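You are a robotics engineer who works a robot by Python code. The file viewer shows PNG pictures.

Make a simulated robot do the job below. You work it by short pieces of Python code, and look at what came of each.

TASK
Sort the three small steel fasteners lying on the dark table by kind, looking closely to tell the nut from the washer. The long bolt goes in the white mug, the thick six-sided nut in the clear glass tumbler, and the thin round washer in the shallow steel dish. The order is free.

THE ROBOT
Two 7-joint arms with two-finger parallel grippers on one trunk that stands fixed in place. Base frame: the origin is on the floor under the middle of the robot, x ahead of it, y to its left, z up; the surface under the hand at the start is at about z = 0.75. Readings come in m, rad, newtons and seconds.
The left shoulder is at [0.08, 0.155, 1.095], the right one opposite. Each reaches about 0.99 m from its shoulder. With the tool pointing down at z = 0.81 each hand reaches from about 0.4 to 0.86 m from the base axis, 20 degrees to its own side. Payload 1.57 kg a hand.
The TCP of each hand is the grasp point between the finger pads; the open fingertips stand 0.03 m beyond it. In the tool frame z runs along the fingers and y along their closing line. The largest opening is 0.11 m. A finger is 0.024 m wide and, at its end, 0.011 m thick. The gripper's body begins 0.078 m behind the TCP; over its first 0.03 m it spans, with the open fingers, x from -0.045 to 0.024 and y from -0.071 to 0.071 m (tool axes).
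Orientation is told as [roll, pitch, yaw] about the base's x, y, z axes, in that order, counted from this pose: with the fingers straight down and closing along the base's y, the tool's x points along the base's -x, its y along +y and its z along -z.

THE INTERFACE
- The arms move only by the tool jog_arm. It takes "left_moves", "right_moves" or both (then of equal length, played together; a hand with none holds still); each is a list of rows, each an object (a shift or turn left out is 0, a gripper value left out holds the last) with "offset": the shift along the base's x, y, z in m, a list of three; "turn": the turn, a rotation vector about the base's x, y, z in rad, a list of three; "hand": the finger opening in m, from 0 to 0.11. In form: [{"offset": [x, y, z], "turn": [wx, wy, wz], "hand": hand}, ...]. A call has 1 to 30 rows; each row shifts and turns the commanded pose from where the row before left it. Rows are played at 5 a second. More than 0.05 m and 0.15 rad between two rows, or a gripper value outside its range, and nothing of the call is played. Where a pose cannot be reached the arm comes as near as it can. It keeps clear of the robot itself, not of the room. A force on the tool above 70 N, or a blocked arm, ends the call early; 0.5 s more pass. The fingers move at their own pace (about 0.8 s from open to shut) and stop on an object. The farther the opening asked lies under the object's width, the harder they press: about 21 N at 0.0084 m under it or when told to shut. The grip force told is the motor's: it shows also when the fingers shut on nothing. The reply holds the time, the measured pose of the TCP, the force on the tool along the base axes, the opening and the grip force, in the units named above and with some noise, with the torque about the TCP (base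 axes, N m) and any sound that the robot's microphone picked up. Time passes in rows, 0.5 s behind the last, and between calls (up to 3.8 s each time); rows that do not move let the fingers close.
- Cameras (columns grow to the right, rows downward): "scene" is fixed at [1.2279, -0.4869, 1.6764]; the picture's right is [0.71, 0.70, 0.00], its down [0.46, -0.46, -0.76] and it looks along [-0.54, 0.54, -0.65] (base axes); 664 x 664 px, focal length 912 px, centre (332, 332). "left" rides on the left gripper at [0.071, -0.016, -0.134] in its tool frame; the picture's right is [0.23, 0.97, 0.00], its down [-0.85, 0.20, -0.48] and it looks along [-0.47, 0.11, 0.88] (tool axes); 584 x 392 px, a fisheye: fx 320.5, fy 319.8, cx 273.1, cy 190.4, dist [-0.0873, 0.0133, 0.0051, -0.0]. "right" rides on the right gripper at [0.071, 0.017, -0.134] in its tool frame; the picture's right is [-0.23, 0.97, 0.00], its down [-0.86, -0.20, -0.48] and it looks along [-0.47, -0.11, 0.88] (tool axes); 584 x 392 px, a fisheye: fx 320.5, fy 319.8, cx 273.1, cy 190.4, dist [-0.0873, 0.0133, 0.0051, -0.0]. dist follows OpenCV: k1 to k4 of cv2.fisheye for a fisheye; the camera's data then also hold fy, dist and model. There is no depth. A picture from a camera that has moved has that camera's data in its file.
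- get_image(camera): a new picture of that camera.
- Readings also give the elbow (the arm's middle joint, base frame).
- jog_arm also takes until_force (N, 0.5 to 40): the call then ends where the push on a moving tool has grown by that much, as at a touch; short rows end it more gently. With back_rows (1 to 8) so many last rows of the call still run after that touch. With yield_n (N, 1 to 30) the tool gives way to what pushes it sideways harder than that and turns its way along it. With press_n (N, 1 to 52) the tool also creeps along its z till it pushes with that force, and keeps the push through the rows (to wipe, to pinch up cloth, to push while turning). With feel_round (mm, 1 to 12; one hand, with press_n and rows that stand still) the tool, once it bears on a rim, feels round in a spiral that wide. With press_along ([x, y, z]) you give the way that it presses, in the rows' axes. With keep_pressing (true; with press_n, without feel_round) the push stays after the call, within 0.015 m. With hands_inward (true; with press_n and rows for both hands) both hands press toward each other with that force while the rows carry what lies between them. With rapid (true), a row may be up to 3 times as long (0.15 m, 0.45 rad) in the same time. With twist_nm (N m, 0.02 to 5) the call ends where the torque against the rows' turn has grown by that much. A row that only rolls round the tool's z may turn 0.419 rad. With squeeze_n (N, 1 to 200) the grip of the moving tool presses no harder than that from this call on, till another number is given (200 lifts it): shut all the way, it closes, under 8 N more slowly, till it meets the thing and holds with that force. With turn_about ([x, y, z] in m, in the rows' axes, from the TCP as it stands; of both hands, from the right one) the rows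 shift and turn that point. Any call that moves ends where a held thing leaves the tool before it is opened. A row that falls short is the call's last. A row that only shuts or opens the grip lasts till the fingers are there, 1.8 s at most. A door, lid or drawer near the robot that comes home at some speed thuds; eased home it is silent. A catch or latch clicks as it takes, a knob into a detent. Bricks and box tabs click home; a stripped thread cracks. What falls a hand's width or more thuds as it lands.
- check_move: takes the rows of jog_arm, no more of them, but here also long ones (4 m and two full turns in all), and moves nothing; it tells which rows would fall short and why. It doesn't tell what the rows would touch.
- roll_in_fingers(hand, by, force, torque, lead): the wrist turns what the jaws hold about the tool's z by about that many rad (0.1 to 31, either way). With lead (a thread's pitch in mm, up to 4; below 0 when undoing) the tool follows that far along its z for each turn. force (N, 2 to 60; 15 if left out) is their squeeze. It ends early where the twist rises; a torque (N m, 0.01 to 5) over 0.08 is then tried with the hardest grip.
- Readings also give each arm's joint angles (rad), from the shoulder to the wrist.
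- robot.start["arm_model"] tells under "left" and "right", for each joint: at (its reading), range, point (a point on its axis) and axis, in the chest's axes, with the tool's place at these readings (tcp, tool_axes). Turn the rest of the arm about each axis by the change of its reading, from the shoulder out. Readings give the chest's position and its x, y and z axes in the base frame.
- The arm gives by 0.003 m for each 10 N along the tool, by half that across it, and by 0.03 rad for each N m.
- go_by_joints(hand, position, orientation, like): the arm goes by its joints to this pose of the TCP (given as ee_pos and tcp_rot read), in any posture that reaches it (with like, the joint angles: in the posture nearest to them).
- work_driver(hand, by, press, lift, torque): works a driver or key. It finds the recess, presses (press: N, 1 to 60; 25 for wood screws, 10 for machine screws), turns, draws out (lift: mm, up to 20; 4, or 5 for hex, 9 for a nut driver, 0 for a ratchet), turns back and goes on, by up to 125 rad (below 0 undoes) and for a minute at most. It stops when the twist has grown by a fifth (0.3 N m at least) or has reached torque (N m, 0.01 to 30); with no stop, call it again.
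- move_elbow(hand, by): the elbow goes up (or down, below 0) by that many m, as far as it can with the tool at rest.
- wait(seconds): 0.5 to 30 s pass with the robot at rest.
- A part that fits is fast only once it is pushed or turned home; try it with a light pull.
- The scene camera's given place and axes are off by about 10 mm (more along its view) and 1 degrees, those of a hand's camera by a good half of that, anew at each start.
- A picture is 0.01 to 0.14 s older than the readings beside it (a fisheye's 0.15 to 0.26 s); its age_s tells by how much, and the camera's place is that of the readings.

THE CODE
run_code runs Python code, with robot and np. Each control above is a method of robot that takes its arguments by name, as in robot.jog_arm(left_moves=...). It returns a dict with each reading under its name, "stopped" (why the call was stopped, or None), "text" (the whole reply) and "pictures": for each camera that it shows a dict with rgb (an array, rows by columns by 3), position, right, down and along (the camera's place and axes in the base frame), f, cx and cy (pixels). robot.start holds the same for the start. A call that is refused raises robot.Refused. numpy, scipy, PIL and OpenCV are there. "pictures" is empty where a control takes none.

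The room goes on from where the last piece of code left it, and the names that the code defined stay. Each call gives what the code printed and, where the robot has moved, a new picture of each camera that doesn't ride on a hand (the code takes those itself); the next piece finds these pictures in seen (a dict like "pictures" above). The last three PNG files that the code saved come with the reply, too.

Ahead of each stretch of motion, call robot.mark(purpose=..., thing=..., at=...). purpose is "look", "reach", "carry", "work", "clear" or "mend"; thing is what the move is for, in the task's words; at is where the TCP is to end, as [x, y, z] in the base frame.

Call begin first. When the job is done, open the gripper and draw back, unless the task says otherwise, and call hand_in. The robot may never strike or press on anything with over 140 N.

Request:
begin()

```text
The code runs in /workdir/runs/start0.
clock: 0.0
left_ee_pos: [0.4346, 0.3645, 1.1058]
left_tcp_rot: [-0.001, 0.003, 0.0]
left_force: [0.4, 0.1, -0.5]
left_torque: [0.02, -0.01, 0.01]
left_finger_gap: 0.1101
left_gripper_force: 0.1
left_joint angles: [0.433, 0.04, -0.009, 1.944, -0.162, 1.093, -0.372]
left_elbow: [0.1285, 0.2403, 1.4783]
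right_ee_pos: [0.5914, -0.1337, 1.0832]
right_tcp_rot: [-0.001, 0.001, 0.0]
right_force: [0.1, 0.3, 0.1]
right_torque: [-0.01, -0.04, -0.03]
right_finger_gap: 0.11
right_gripper_force: 0.1
right_joint angles: [-0.098, 0.387, 0.019, 1.653, -0.185, 1.124, 0.197]
right_elbow: [0.2638, -0.193, 1.4414]
chest position: [0.0829, 0.0005, 1.094]
chest axes: [[1.0, -0.0002, -0.0028], [0.0002, 1.0, -0.0004], [0.0028, 0.0004, 1.0]]
at 0 s; pictures: scene
```

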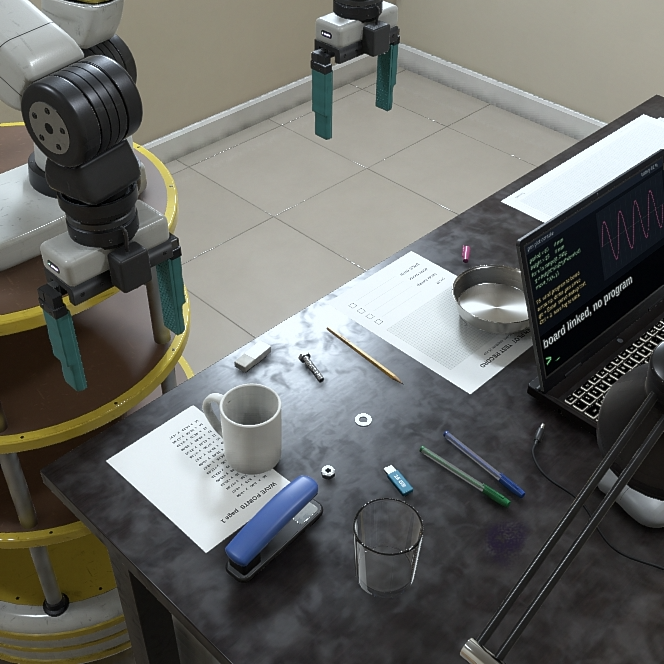

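```python
from PIL import Image
import cv2
print(robot.start.keys())
print(robot.start['arm_model'])
P={}
for c in ['scene','left','right']:
    r=robot.get_image(camera=c)
    p=r['pictures'][c]; P[c]=p
    print(c,{k:v for k,v in p.items() if k!='rgb'})
    Image.fromarray(p['rgb']).save(f'{c}0.png')
```

```text
dict_keys(['stopped', 'text', 'clock', 'left_ee_pos', 'left_tcp_rot', 'left_force', 'left_torque', 'left_finger_gap', 'left_gripper_force', 'left_joint angles', 'left_elbow', 'right_ee_pos', 'right_tcp_rot', 'right_force', 'right_torque', 'right_finger_gap', 'right_gripper_force', 'right_joint angles', 'right_elbow', 'chest position', 'chest axes', 'pictures', 'arm_model'])
{'left': {'at': [0.43249, 0.03962, -0.00855, 1.94482, -0.16179, 1.09223, -0.37141], 'range': [[-2.25147, 2.25147], [-1.46608, 2.05949], [-2.56563, 2.56563], [0.03491, 2.56563], [-2.86234, 2.86234], [-2.00713, 2.00713], [-3.00197, 3.00197]], 'point': [[-0.0027, 0.1307, -0.1477], [-0.0031, 0.1545, 0.0004], [0.0008, 0.1751, 0.1162], [0.0447, 0.2392, 0.3823], [0.151, 0.2872, 0.3653], [0.3471, 0.3634, 0.2573], [0.3474, 0.3634, 0.1873]], 'axis': [[-0.0028, 0.1589, 0.9873], [-0.4187, 0.8964, -0.1454], [-0.0331, -0.1751, -0.984], [-0.4265, 0.8929, -0.1445], [-0.8293, -0.3222, 0.4566], [-0.3627, 0.9319, -0.0013], [-0.0046, -0.0004, 1.0]], 'slides': [False, False, False, False, False, False, False], 'tcp': [0.3482, 0.3635, 0.0143], 'tool_axes': [[-1.0, 0.0002, -0.0046], [0.0002, 1.0, 0.0004], [0.0046, 0.0004, -1.0]]}, 'right': {'at': [-0.09704, 0.38764, 0.01937, 1.6537, -0.18483, 1.12364, 0.19705], 'range': [[-2.25147, 2.25147], [-1.46608, 2.05949], [-2.56563, 2.56563], [0.03491, 2.56563], [-2.86234, 2.86234], [-2.00713, 2.00713], [-3.00197, 3.00197]], 'point': [[-0.0027, -0.1315, -0.1478], [-0.0031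, -0.1555, 0.0003], [0.0409, -0.1686, 0.1086], [0.1789, -0.1928, 0.3478], [0.2948, -0.177, 0.3344], [0.5045, -0.1352, 0.2332], [0.5048, -0.1352, 0.1632]], 'axis': [[0.0028, 0.1597, -0.9871], [-0.0973, 0.9825, 0.1587], [0.3736, -0.1118, 0.9208], [-0.1151, 0.9795, 0.1656], [0.8864, 0.1765, -0.428], [-0.1955, 0.9807, -0.0006], [0.0049, 0.0004, -1.0]], 'slides': [False, False, False, False, False, False, False], 'tcp': [0.5056, -0.1351, -0.0098], 'tool_axes': [[-1.0, 0.0002, -0.0049], [0.0002, 1.0, 0.0004], [0.0049, 0.0004, -1.0]]}}
scene {'position': array([ 1.2279, -0.4869,  1.6764]), 'right': array([0.7102, 0.704 , 0.    ]), 'down': array([ 0.4575, -0.4615, -0.7601]), 'along': array([-0.5351,  0.5398, -0.6498]), 'f': 912.2, 'cx': 332.0, 'cy': 332.0, 'age_s': 0.03}
left {'position': array([0.3632, 0.349 , 1.2395]), 'right': array([-2.262e-01,  9.740e-01, -8.000e-04]), 'down': array([0.8546, 0.1989, 0.4799]), 'along': array([ 0.4676,  0.1078, -0.8774]), 'f': 320.5, 'cx': 273.1, 'cy': 190.4, 'fy': 319.8, 'dist': array([-0.0873,  0.0133,  0.0051, -0.    ]), 'model': 'fisheye', 'age_s': 0.205}
right {'position': array([ 0.5222, -0.1174,  1.2163]), 'right': array([ 2.288e-01,  9.735e-01, -2.000e-04]), 'down': array([ 0.8546, -0.2007,  0.4789]), 'along': array([ 0.4662, -0.1098, -0.8779]), 'f': 320.5, 'cx': 273.1, 'cy': 190.4, 'fy': 319.8, 'dist': array([-0.0873,  0.0133,  0.0051, -0.    ]), 'model': 'fisheye', 'age_s': 0.232}
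at 0 s; pictures: scene0.png, left0.png, right0.png
```

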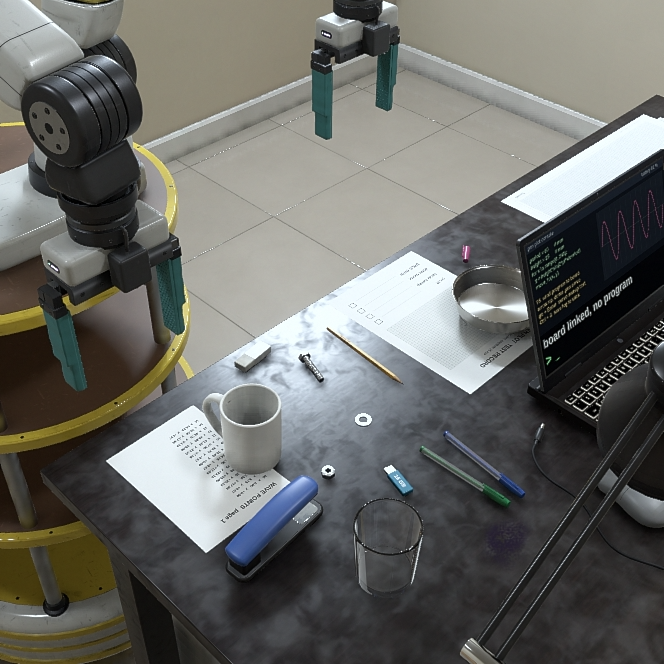

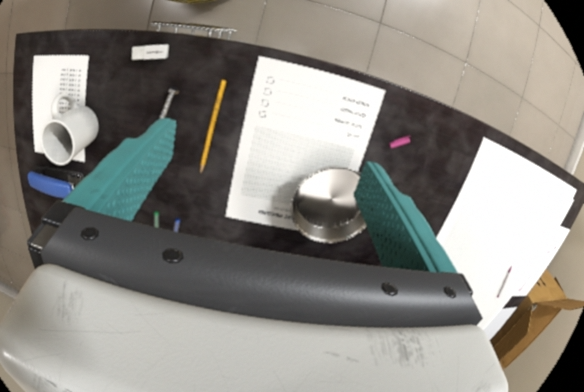

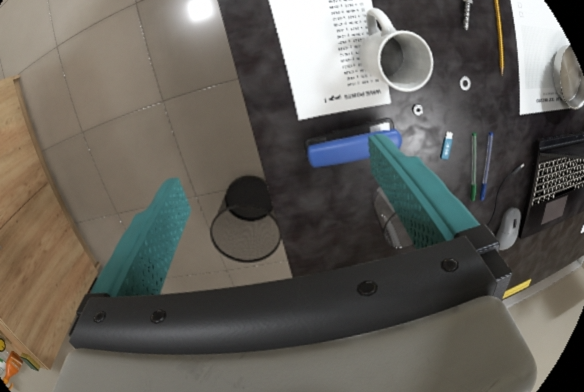

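```python
def ray(p,u,v):
    if p.get('model')=='fisheye':
        K=np.array([[p['f'],0,p['cx']],[0,p['fy'],p['cy']],[0,0,1.]])
        x,y=cv2.fisheye.undistortPoints(np.array([[[u,v]]],float),K,np.array(p['dist'],float))[0,0]
    else:
        x,y=(u-p['cx'])/p['f'],(v-p['cy'])/p['f']
    d=x*np.array(p['right'])+y*np.array(p['down'])+np.array(p['along'])
    return np.array(p['position']),d/np.linalg.norm(d)
def onz(p,u,v,z):
    o,d=ray(p,u,v); return o+d*(z-o[2])/d[2]
def proj(p,X):
    X=np.array(X,float)-p['position']; c=np.array([X@p['right'],X@p['down'],X@p['along']])
    if p.get('model')=='fisheye':
        r=np.hypot(c[0],c[1]); th=np.arctan2(r,c[2]); k=p['dist']
        td=th*(1+k[0]*th**2+k[1]*th**4+k[2]*th**6+k[3]*th**8)
        return np.array([p['cx']+p['f']*td*c[0]/r,p['cy']+p['fy']*td*c[1]/r])
    return np.array([p['cx']+p['f']*c[0]/c[2],p['cy']+p['f']*c[1]/c[2]])
def tri(obs):
    A=np.zeros((3,3));b=np.zeros(3);R=[ray(*o) for o in obs]
    for o,d in R:
        M=np.eye(3)-np.outer(d,d);A+=M;b+=M@o
    X=np.linalg.solve(A,b)
    return X,[np.linalg.norm(np.cross(X-o,d)) for o,d in R]
def crop(p,u0,v0,u1,v1,s,name):
    im=Image.fromarray(p['rgb'][v0:v1,u0:u1]).resize(((u1-u0)*s,(v1-v0)*s),Image.BICUBIC); im.save(name)
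np.set_printoptions(precision=4,suppress=True)
crop(P['scene'],190,320,450,610,4,'a.png')
crop(P['right'],350,0,584,170,5,'b.png')
crop(P['left'],20,30,420,260,3,'c.png')
```

```text
at 0 s; pictures: a.png, b.png, c.png
```

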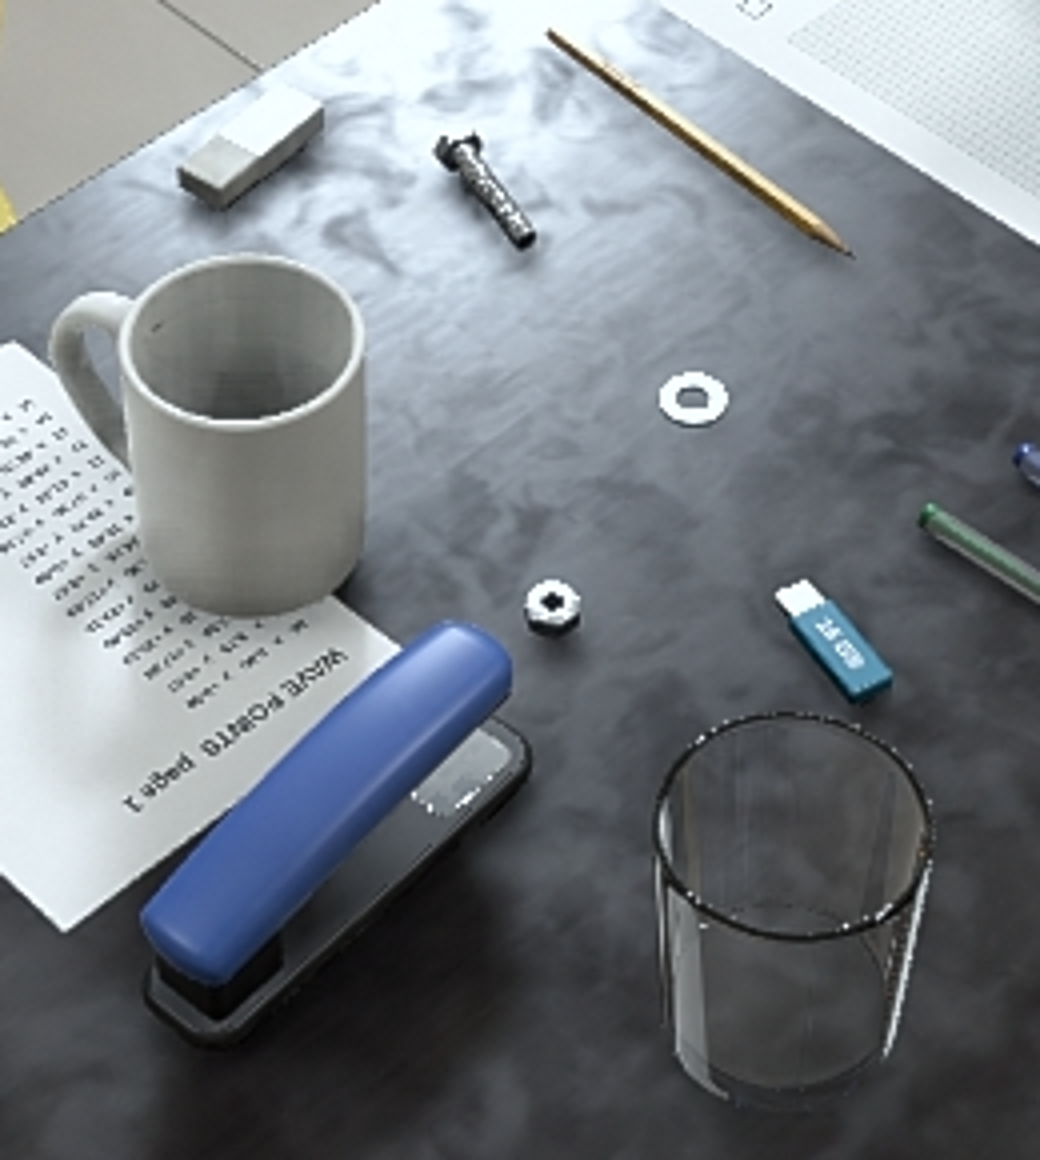

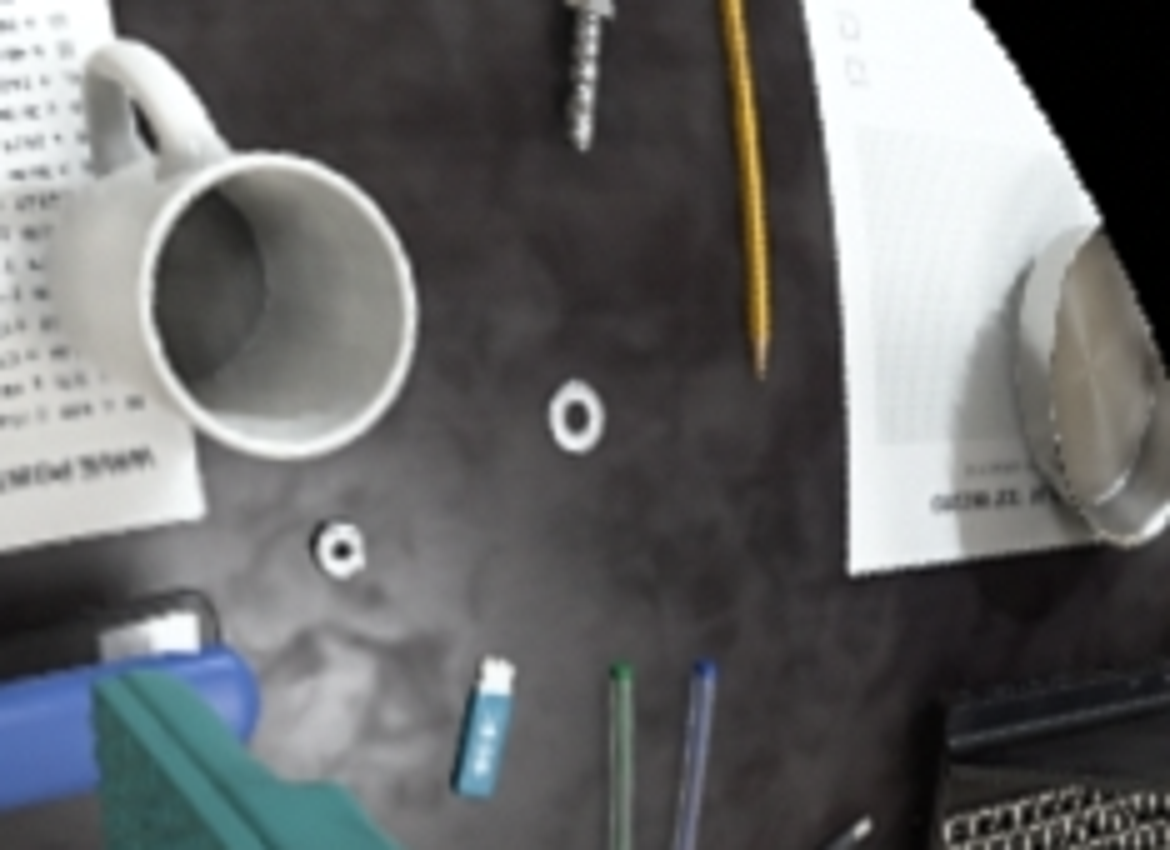

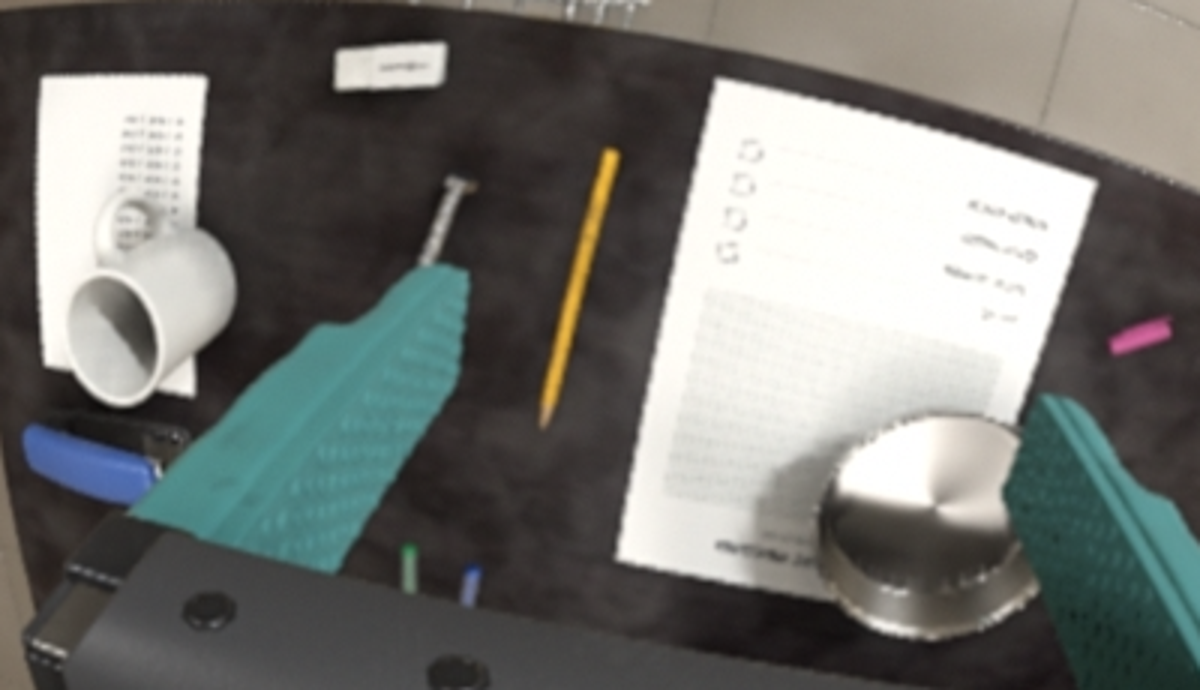

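```python
S=lambda U,V:(P['scene'],190+U/4-.5,320+V/4-.5)
Rr=lambda U,V:(P['right'],350+U/5-.5,V/5-.5)
L=lambda U,V:(P['left'],20+U/3-.5,30+V/3-.5)
pts={'washer':[S(693,398),Rr(577,416)],
'nut':[S(553,601),Rr(341,550)],
'bolt tip':[S(526,240),Rr(582,150)],
'bolt head':[S(457,148),L(460,184)],
'pencil tip':[S(854,255),Rr(762,380),L(543,430)],
'pencil end':[S(549,34),L(612,150)],
'mug rim':[S(242,342),Rr(279,305),L(115,338)],
'green end':[S(928,513),Rr(622,668),L(408,547)],
'blue end':[S(1022,453),Rr(705,665),L(472,569)],
'paper corner':[(P['scene'],470.5,392.5),Rr(850,576),L(617,560)],
'paper2 corner':[(P['scene'],194,405),L(207,75)],
'paper2 corner b':[(P['scene'],106.5,461),L(41,76)],
'paper corner far':[(P['scene'],415,250),L(1098,181)],
'pink':[(P['scene'],465.5,253.5),L(1141,336)],
}
for k,o in pts.items():
    X,e=tri(o); print(k,X,np.round(e,4),[onz(*a,0.75)[:2] for a in o])
crop(P['scene'],430,200,664,450,4,'a.png')
crop(P['scene'],400,330,664,664,3,'b.png')
crop(P['right'],350,120,584,310,5,'c.png')
```

```text
washer [0.6362 0.1748 0.7644] [0.0047 0.0047] [array([0.6283, 0.1794]), array([0.6407, 0.19  ])]
nut [0.67   0.0734 0.7683] [0.0051 0.0051] [array([0.6592, 0.0787]), array([0.6776, 0.0869])]
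bolt tip [0.5442 0.1848 0.7723] [0.0052 0.0052] [array([0.5293, 0.1948]), array([0.5456, 0.2065])]
bolt head [0.4801 0.2107 0.7541] [0.0026 0.0026] [array([0.4748, 0.212 ]), array([0.4829, 0.2114])]
pencil tip [0.6233 0.2778 0.7523] [0.0054 0.0089 0.0053] [array([0.6204, 0.2738]), array([0.632 , 0.2866]), array([0.6187, 0.279 ])]
pencil end [0.4503 0.2885 0.7461] [0.0019 0.0019] [array([0.4524, 0.2837]), array([0.4509, 0.2903])]
mug rim [0.572  0.0333 0.8418] [0.006  0.0082 0.0046] [array([0.4948, 0.0862]), array([0.5938, 0.0751]), array([ 0.6143, -0.035 ])]
green end [0.726  0.1983 0.7541] [0.0048 0.0094 0.0062] [array([0.7222, 0.1963]), array([0.7375, 0.2077]), array([0.7214, 0.1991])]
blue end [0.7311 0.2424 0.754 ] [0.0049 0.0089 0.0057] [array([0.7272, 0.2404]), array([0.7422, 0.252 ]), array([0.7272, 0.2438])]
paper corner [0.7047 0.3333 0.7497] [0.0049 0.0096 0.0065] [array([0.7028, 0.3282]), array([0.7147, 0.3395]), array([0.697 , 0.3353])]
paper2 corner [0.4345 0.0326 0.7453] [0.0005 0.0005] [array([0.438 , 0.0298]), array([0.4341, 0.036 ])]
paper2 corner b [ 0.4359 -0.1182  0.7475] [0.0003 0.0003] [array([ 0.4377, -0.1193]), array([ 0.4357, -0.1155])]
paper corner far [0.4038 0.5497 0.7403] [0.002 0.002] [array([0.4128, 0.5413]), array([0.4019, 0.5441])]
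pink [0.48   0.6004 0.7473] [0.0017 0.0017] [array([0.482 , 0.5951]), array([0.4803, 0.6007])]
at 0 s; pictures: a.png, b.png, c.png
```

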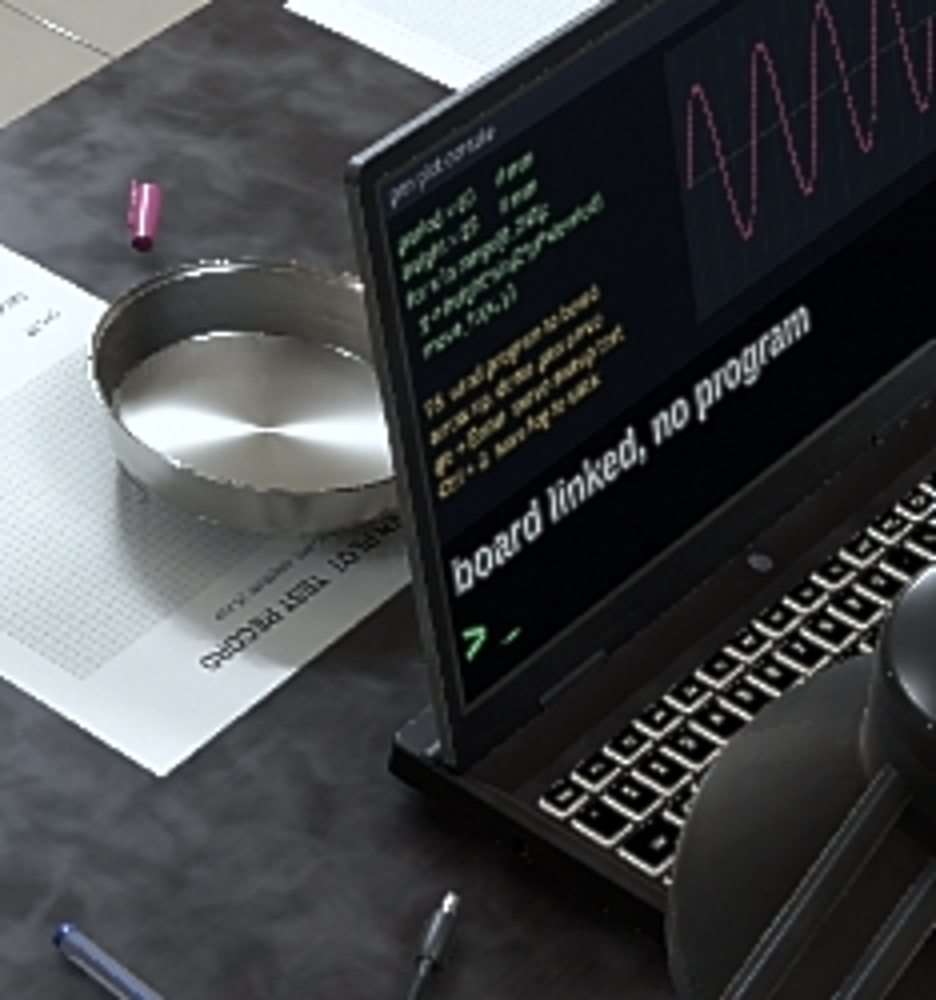

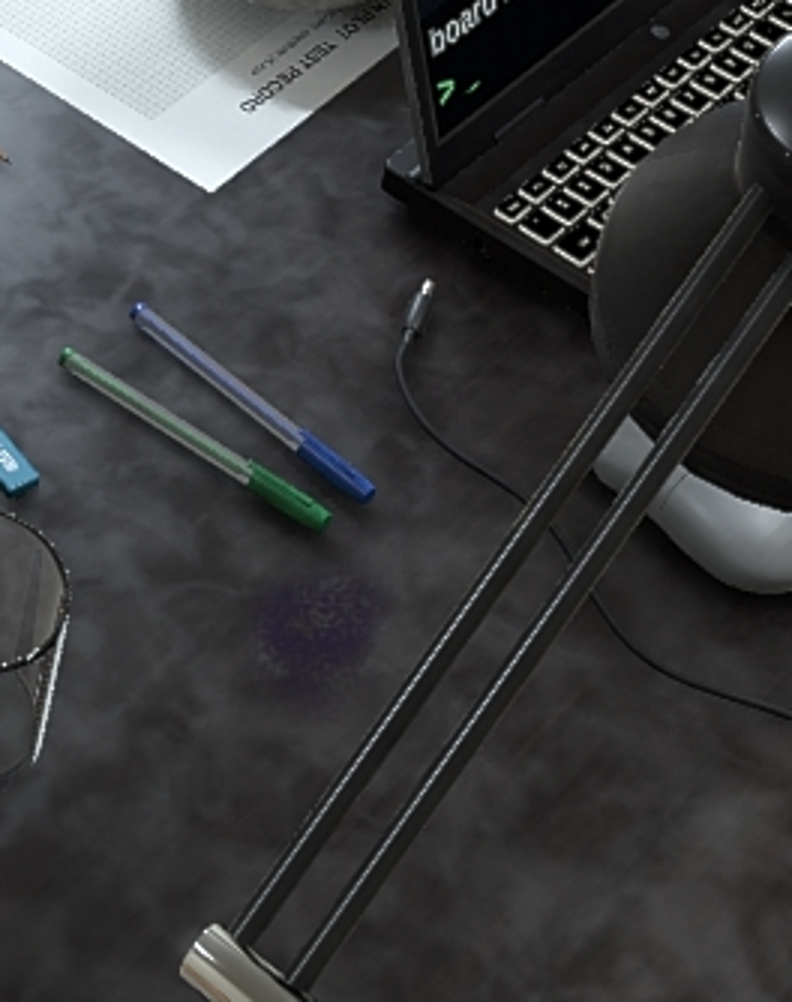

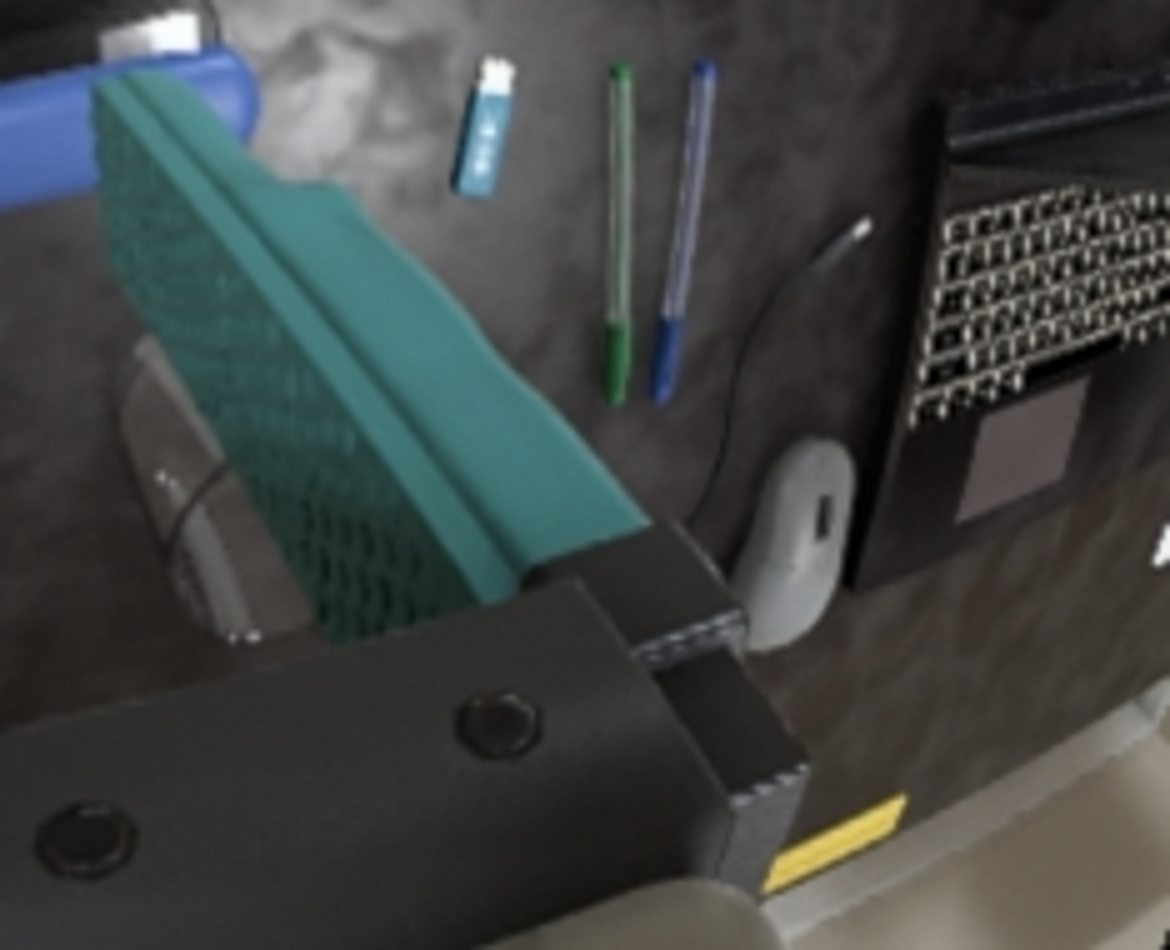

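```python
from scipy.spatial.transform import Rotation as Rot
R0=np.diag([-1.,1,-1])
def toolR(rpy): return Rot.from_euler('xyz',rpy).as_matrix()@R0
st=robot.start
def overlay(p,pts3,u0,v0,u1,v1,s,name,col=(255,0,0)):
    im=np.array(Image.fromarray(p['rgb'][v0:v1,u0:u1]).resize(((u1-u0)*s,(v1-v0)*s),Image.BICUBIC))
    for X in pts3:
        u,v=proj(p,X); cv2.circle(im,(int(round((u+.5-u0)*s)),int(round((v+.5-v0)*s))),2,col,-1)
    Image.fromarray(im).save(name)
def tips(r,h):
    R=toolR(r[h+'_tcp_rot']);t=np.array(r[h+'_ee_pos']);g=r[h+'_finger_gap']/2
    return [t+R@np.array([x,sy*(g+dy),0.03]) for x in(-.012,.012) for sy in(-1,1) for dy in (0,.011)]
overlay(P['scene'],tips(st,'left'),290,0,420,150,7,'a.png')
overlay(P['scene'],tips(st,'right'),20,200,210,410,5,'b.png')
overlay(P['left'],tips(st,'left'),110,90,430,240,4,'c.png')
```

```text
at 0 s; pictures: a.png, b.png, c.png
```

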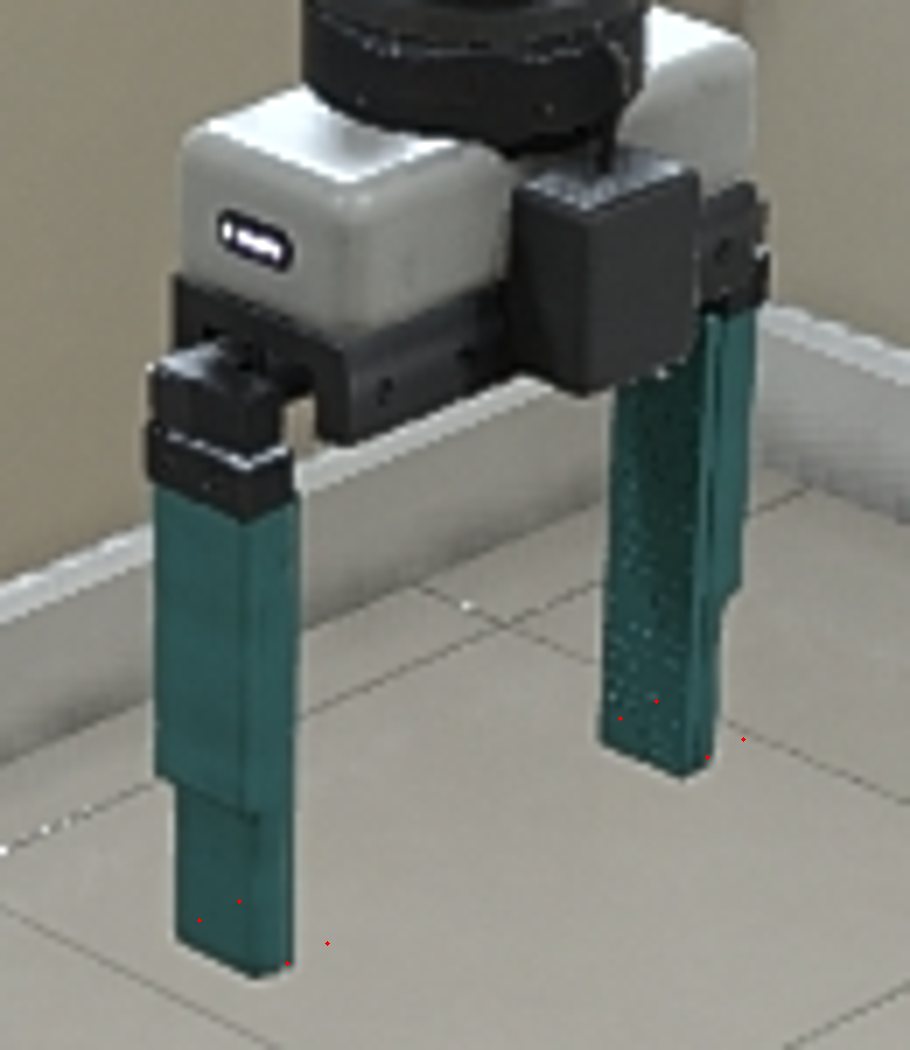

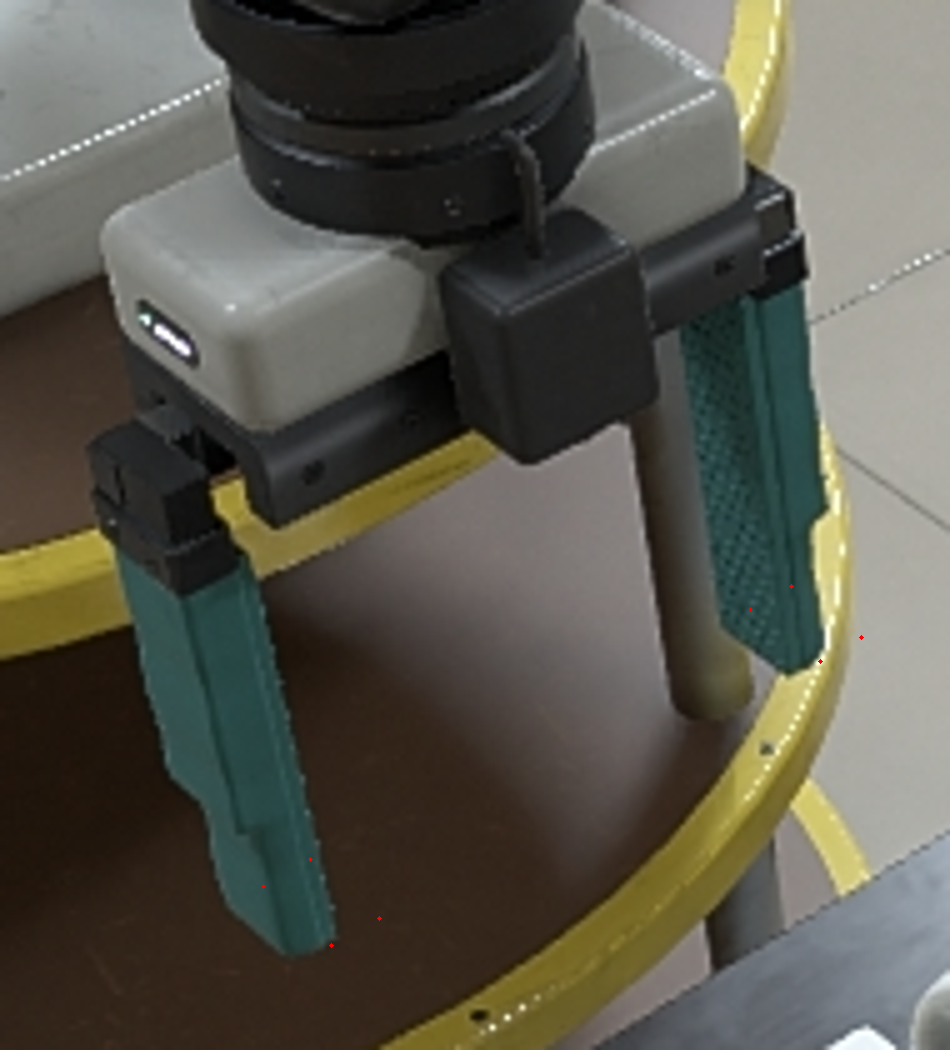

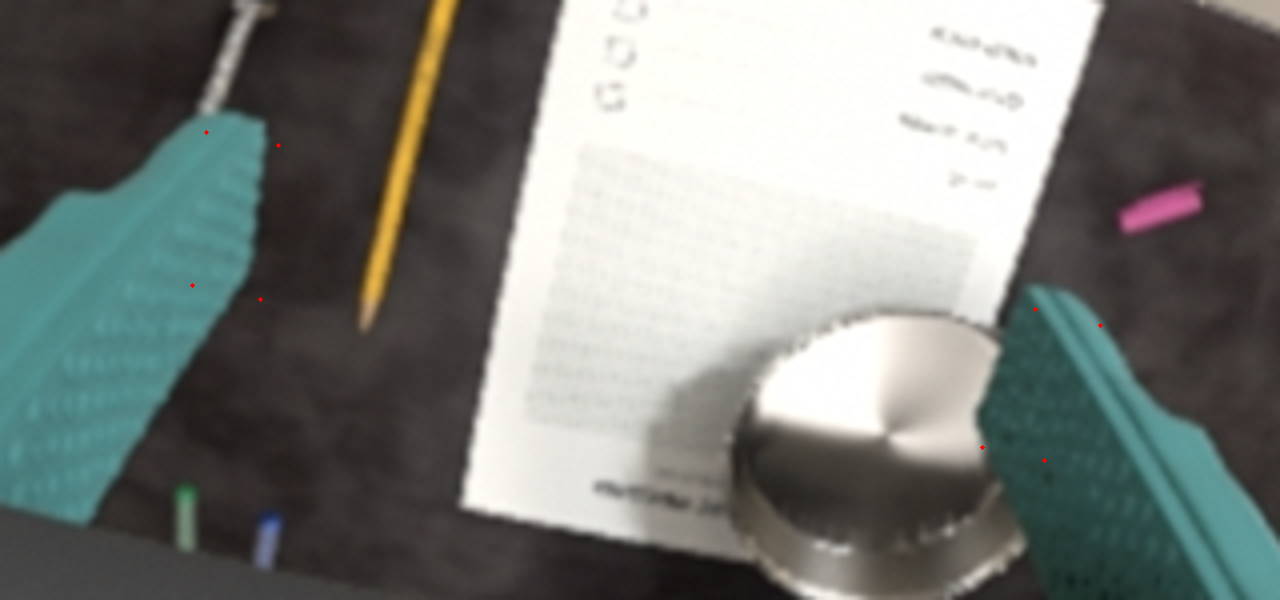

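```python
def avg(c,n=6):
    acc=0;ps=[]
    for i in range(n):
        r=robot.get_image(camera=c);p=r['pictures'][c];acc=acc+p['rgb'].astype(float);ps.append(p)
    q=dict(p);q['rgb']=(acc/n+.5).astype(np.uint8)
    for k in('position','right','down','along'): q[k]=np.mean([a[k] for a in ps],0)
    q['r']=r
    return q
for c in P: P[c]=avg(c)
print(P['left']['r'].keys(), P['left']['r']['text'])
overlay(P['right'],tips(st,'right'),130,0,470,250,4,'a.png')
crop(P['scene'],90,300,350,570,4,'b.png')
crop(P['left'],20,30,250,250,5,'c.png')
```

```text
dict_keys(['stopped', 'text', 'taken', 'pictures']) taken
at 0 s; pictures: a.png, b.png, c.png
```

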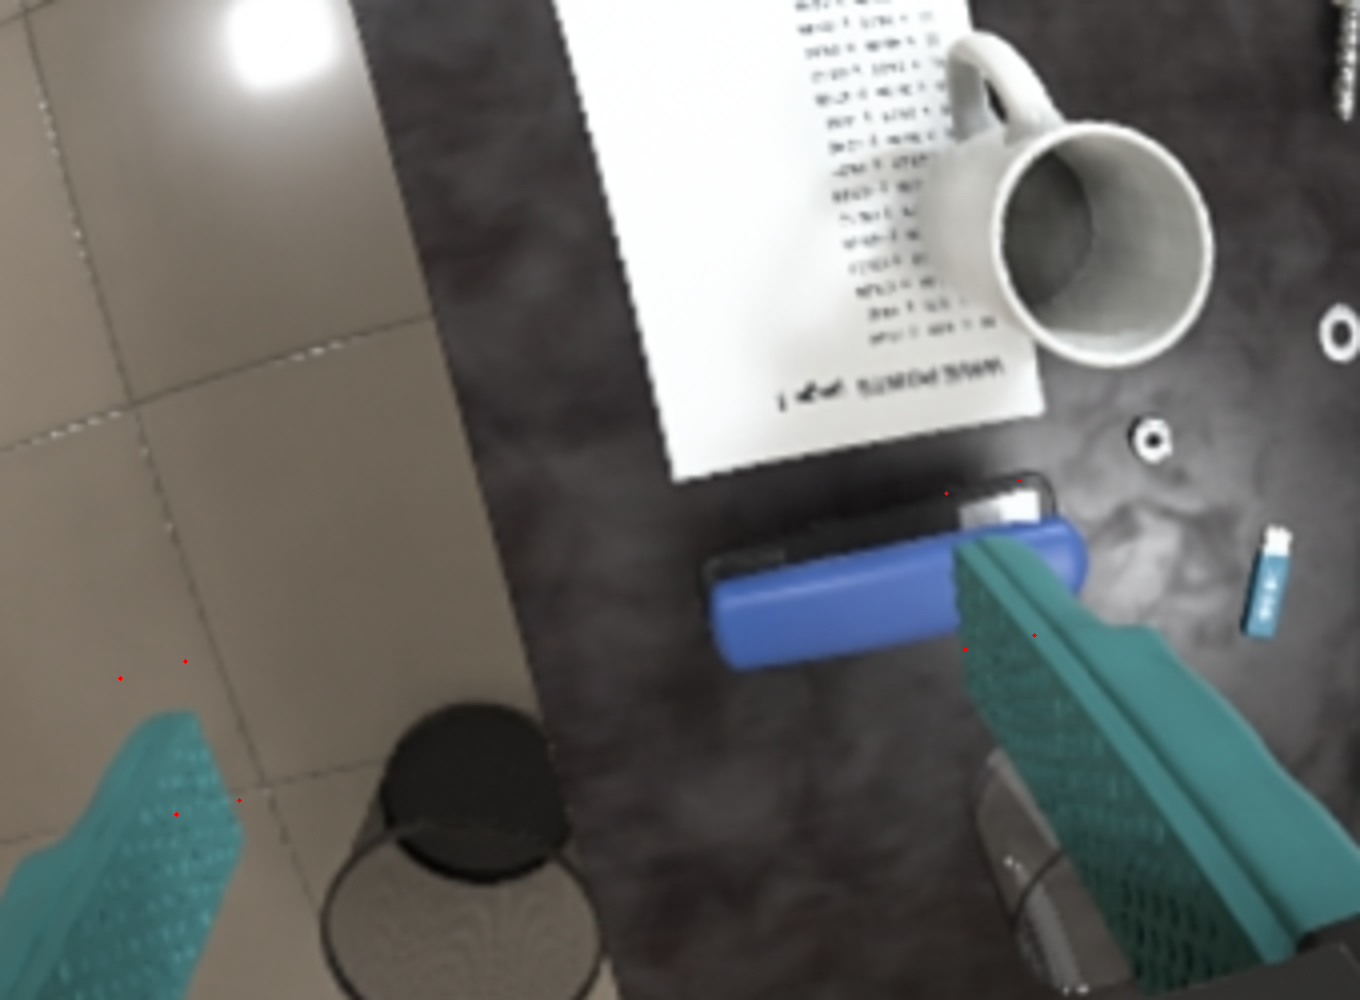

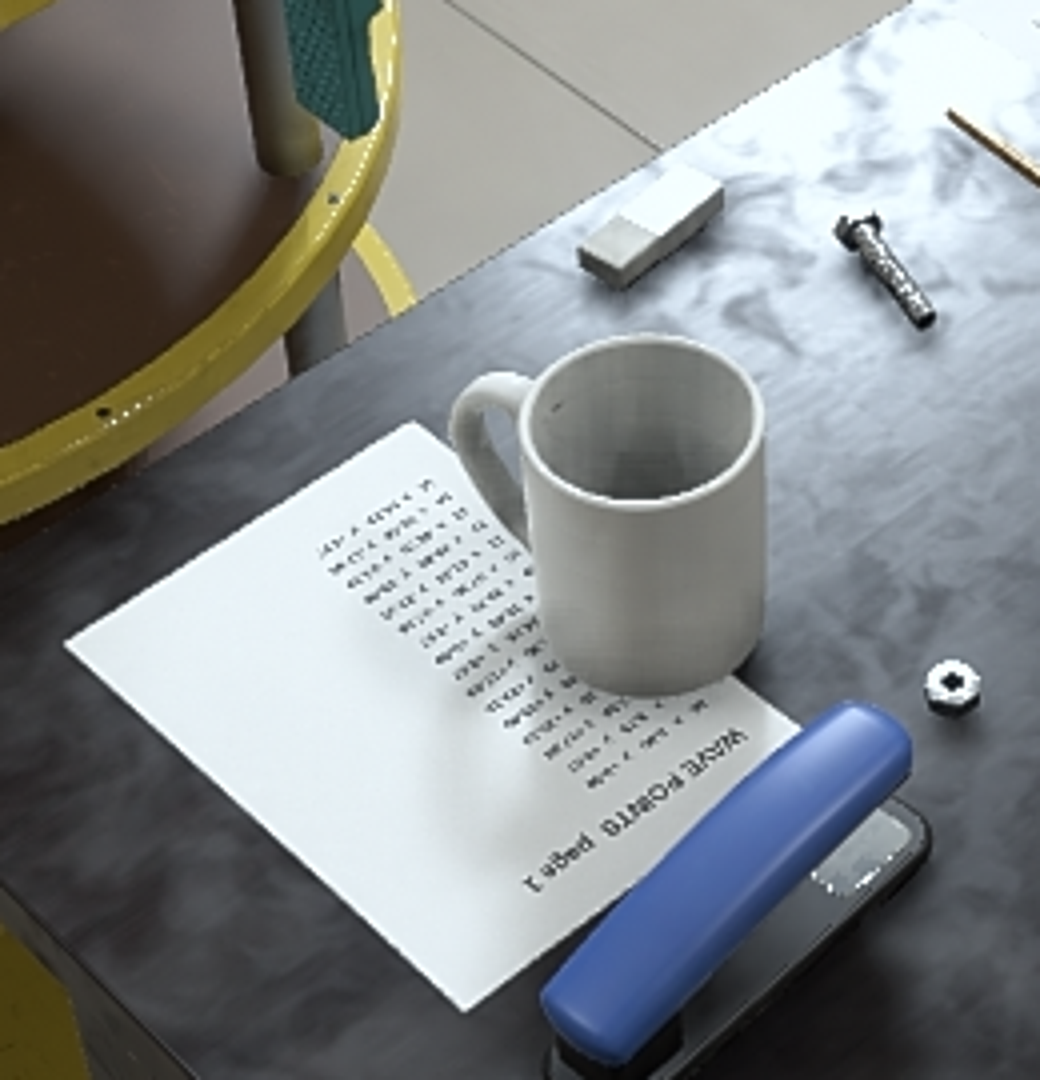

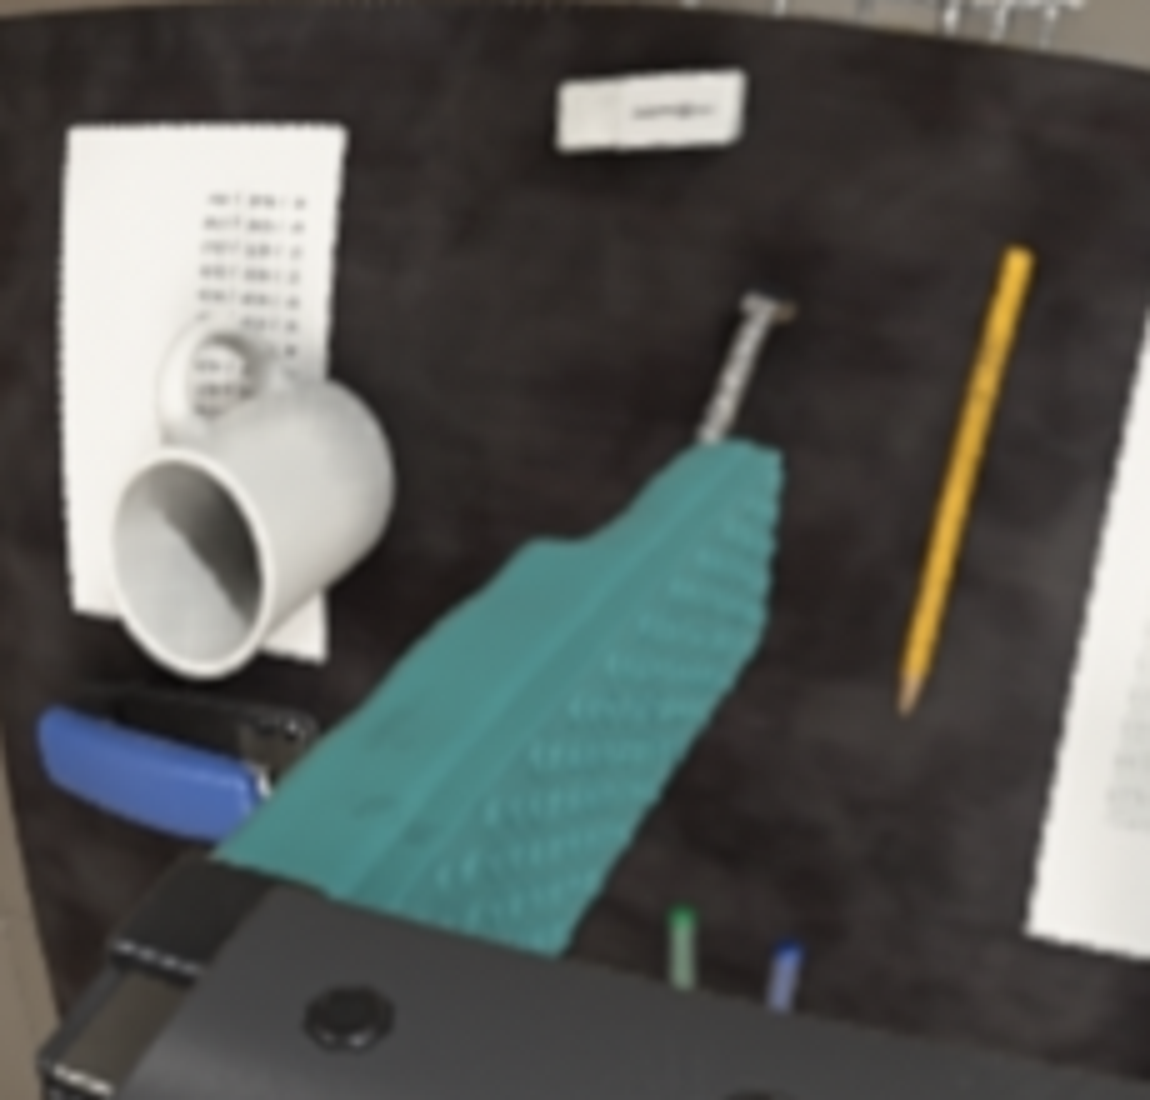

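```python
from scipy.optimize import least_squares
for c in P: P[c]['cam']=c
def corr(p,d):
    M=np.c_[p['right'],p['down'],p['along']]
    q=dict(p);q['position']=p['position']+M@d[:3];M2=M@Rot.from_rotvec(d[3:]).as_matrix()
    q['right'],q['down'],q['along']=M2.T
    return q
def C(p,u0,v0,s): return lambda U,V:(p,u0+U/s-.5,v0+V/s-.5)
S=C(P['scene'],190,320,4);Rr=C(P['right'],350,0,5);L=C(P['left'],20,30,3)
S2=C(P['scene'],90,300,4);R2=C(P['right'],130,0,4);L2=C(P['left'],20,30,5);S3=C(P['scene'],430,200,4);L3=C(P['left'],110,90,4);R3=C(P['right'],350,120,5);S4=C(P['scene'],400,330,3)
SL=C(P['scene'],290,0,7);SR=C(P['scene'],20,200,5)
# name: (height above table or None, observations)
LM={'washer':(.002,[S(693,398),Rr(577,416)]),
'nut':(.008,[S(553,601),Rr(341,550)]),
'bolt tip':(.004,[S(526,240),Rr(582,150)]),
'bolt head':(.007,[S(457,148),L2(768,308)]),
'pencil tip':(.0035,[S(854,255),Rr(762,384),L2(903,720)]),
'pencil end':(.0035,[S(549,34),L2(1019,249)]),
'mug rim':(None,[S(242,342),Rr(279,305),L2(192,562)]),
'green end':(.004,[S4(62,355),Rr(622,663),L2(682,908)]),
'blue end':(.004,[S4(134,309),Rr(705,660),L2(790,943)]),
'green cap':(.005,[S4(330,522),R3(616,405)]),
'blue cap':(.005,[S4(372,494),R3(661,404)]),
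'pA':(0,[S3(162,776),Rr(850,576),L2(1026,934)]),
'pB':(0,[S2(414,421),L2(346,127)]),
'pC':(0,[S2(63,643),L2(69,128)]),
'pD':(0,[S2(466,1012),L2(75,610),R2(675,482)]),
'pE':(0,[L2(326,662),R2(1044,413)]),
'pink':(.005,[S3(145,213),L3(1161,208)]),
'dish':(None,[S3(270,429),L3(890,439)]),
}
def tip(r,h,x,sy,dy):
    return np.array(r[h+'_ee_pos'])+toolR(r[h+'_tcp_rot'])@np.array([x,sy*(r[h+'_finger_gap']/2+dy),0.03])
w=.0115
FX=[(tip(st,'left',w,-1,0),L3(266,122)),(tip(st,'left',-w,-1,0),L3(249,272)),(tip(st,'left',w,1,0),L3(1028,285)),(tip(st,'left',-w,1,0),L3(977,415)),
(tip(st,'right',w,-1,0),R2(193,711)),(tip(st,'right',-w,-1,0),R2(245,840)),(tip(st,'right',w,1,0),R2(953,545)),(tip(st,'right',-w,1,0),R2(968,695)),
(tip(st,'left',w,-1,.011),SL(177,938)),(tip(st,'left',-w,-1,.011),SL(258,980)),(tip(st,'left',-w,-1,0),SL(294,962)),(tip(st,'left',w,1,0),SL(600,742)),(tip(st,'left',-w,1,0),SL(686,780)),(tip(st,'left',-w,1,.011),SL(716,760)),
(tip(st,'right',w,-1,.011),SR(224,900)),(tip(st,'right',-w,-1,.011),SR(287,957)),(tip(st,'right',-w,-1,0),SR(335,940)),(tip(st,'right',w,1,0),SR(720,628)),(tip(st,'right',-w,1,0),SR(786,676)),(tip(st,'right',-w,1,.011),SR(824,655))]
cams=['scene','left','right']
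def BA(zt0=.75,zs=.01,verbose=True):
    names=list(LM)
    x0=np.r_[np.zeros(18),zt0,np.concatenate([tri(LM[n][1])[0] for n in names])]
    def res(x,show=False):
        D={c:x[6*i:6*i+6] for i,c in enumerate(cams)};out=[]
        for c in cams:
            s=1 if c=='scene' else .6
            out+=list(D[c][:3]/(.008*s))+list(D[c][3:]/(.014*s))
        out.append((x[18]-zt0)/zs)
        cache={}
        def cp(p):
            if id(p) not in cache: cache[id(p)]=corr(p,D[p['cam']])
            return cache[id(p)]
        for i,n in enumerate(names):
            X=x[19+3*i:22+3*i];h,obs=LM[n];es=[]
            if h is not None: out.append((X[2]-x[18]-h)/(.0005 if h==0 else .0012))
            for p,u,v in obs:
                e=proj(cp(p),X)-[u,v];out+=list(e/.5);es.append(np.round(e,1))
            if show: print(n,X,*es)
        for X,(p,u,v) in FX:
            e=proj(cp(p),X)-[u,v];out+=list(e/1.)
            if show: print(p['cam'],np.round(e,1),end='; ')
        return np.array(out)
    s=least_squares(res,x0,loss='soft_l1',x_scale=.01)
    if verbose: res(s.x,True)
    D={c:s.x[6*i:6*i+6] for i,c in enumerate(cams)}
    print('\n',D,'table',s.x[18],'+-',np.sqrt(np.linalg.inv(s.jac.T@s.jac)[18,18]))
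    return D,s.x[18],{n:s.x[19+3*i:22+3*i] for i,n in enumerate(names)}
D,zt,W=BA()
```

```text
washer [0.6299 0.1878 0.7535] [-0.1 -0. ] [0.2 0.1]
nut [0.6647 0.0836 0.7593] [-0.3  0. ] [0.3 0.2]
bolt tip [0.535  0.2008 0.7572] [0.5 0.1] [-0.5 -0.4]
bolt head [0.4835 0.2159 0.7597] [0.8 0.2] [-0.2 -1.1]
pencil tip [0.6226 0.2811 0.7553] [-0.1 -0.1] [-0.1  0.3] [ 0.1 -0.1]
pencil end [0.4545 0.2922 0.754 ] [ 0.2 -0.4] [-0.3 -0.1]
mug rim [0.5701 0.0375 0.8436] [0.1 0.6] [ 0.5 -0.4] [-0.7  0. ]
green end [0.7225 0.2028 0.755 ] [-0.2 -0.3] [-0.3  0.2] [0.2 0.4]
blue end [0.7273 0.2474 0.7549] [-0.4 -0.1] [0.1 0.2] [0.2 0.3]
green cap [0.8668 0.209  0.7574] [0.1 0.1] [-0.  -0.2]
blue cap [0.871  0.2333 0.7585] [0.1 0.1] [-0.2 -0.5]
pA [0.703  0.3364 0.7518] [-0.2 -0. ] [-0. -0.] [0.1 0.3]
pB [0.4385 0.0386 0.7517] [ 0.  -0.3] [-0.3  0.1]
pC [ 0.4392 -0.1108  0.7521] [-0.   0.1] [ 0.3 -0. ]
pD [ 0.6496 -0.1096  0.7521] [-0.   0.2] [ 0.2 -0.2] [ 0.1 -0. ]
pE [0.6488 0.0388 0.7519] [-0.  -0.1] [0.  0.1]
pink [0.4843 0.6008 0.7573] [-0.2  0.3] [0.3 0.1]
dish [0.6167 0.514  0.7632] [ 0.2 -0.1] [-0.2 -0.2]
left [0.6 0.2]; left [ 0.7 -0.3]; left [-0.5 -0.3]; left [-0.4  0.7]; right [-0.1 -0.3]; right [-0.1  0.5]; right [-0.4  0.3]; right [ 0.  -0.3]; scene [-0.4  0.2]; scene [-0.1  0.2]; scene [ 0.6 -0. ]; scene [-0.3 -0.3]; scene [-0.7 -0.4]; scene [ 0.2 -0. ]; scene [-0.1  0.5]; scene [0.4 0.6]; scene [ 0.4 -1.5]; scene [-0.4 -0.5]; scene [-0.2 -0. ]; scene [ 0.5 -0.6]; 
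 {'scene': array([ 0.0035, -0.0018,  0.0061,  0.0026,  0.0026, -0.0055]), 'left': array([ 0.0016,  0.0031,  0.0003, -0.0041, -0.0013,  0.0026]), 'right': array([-0.0008, -0.0051, -0.001 ,  0.0092,  0.0002, -0.0014])} table 0.751919038879456 +- 0.0015401326349106317
at 0 s; pictures: none, as the robot has not moved
```

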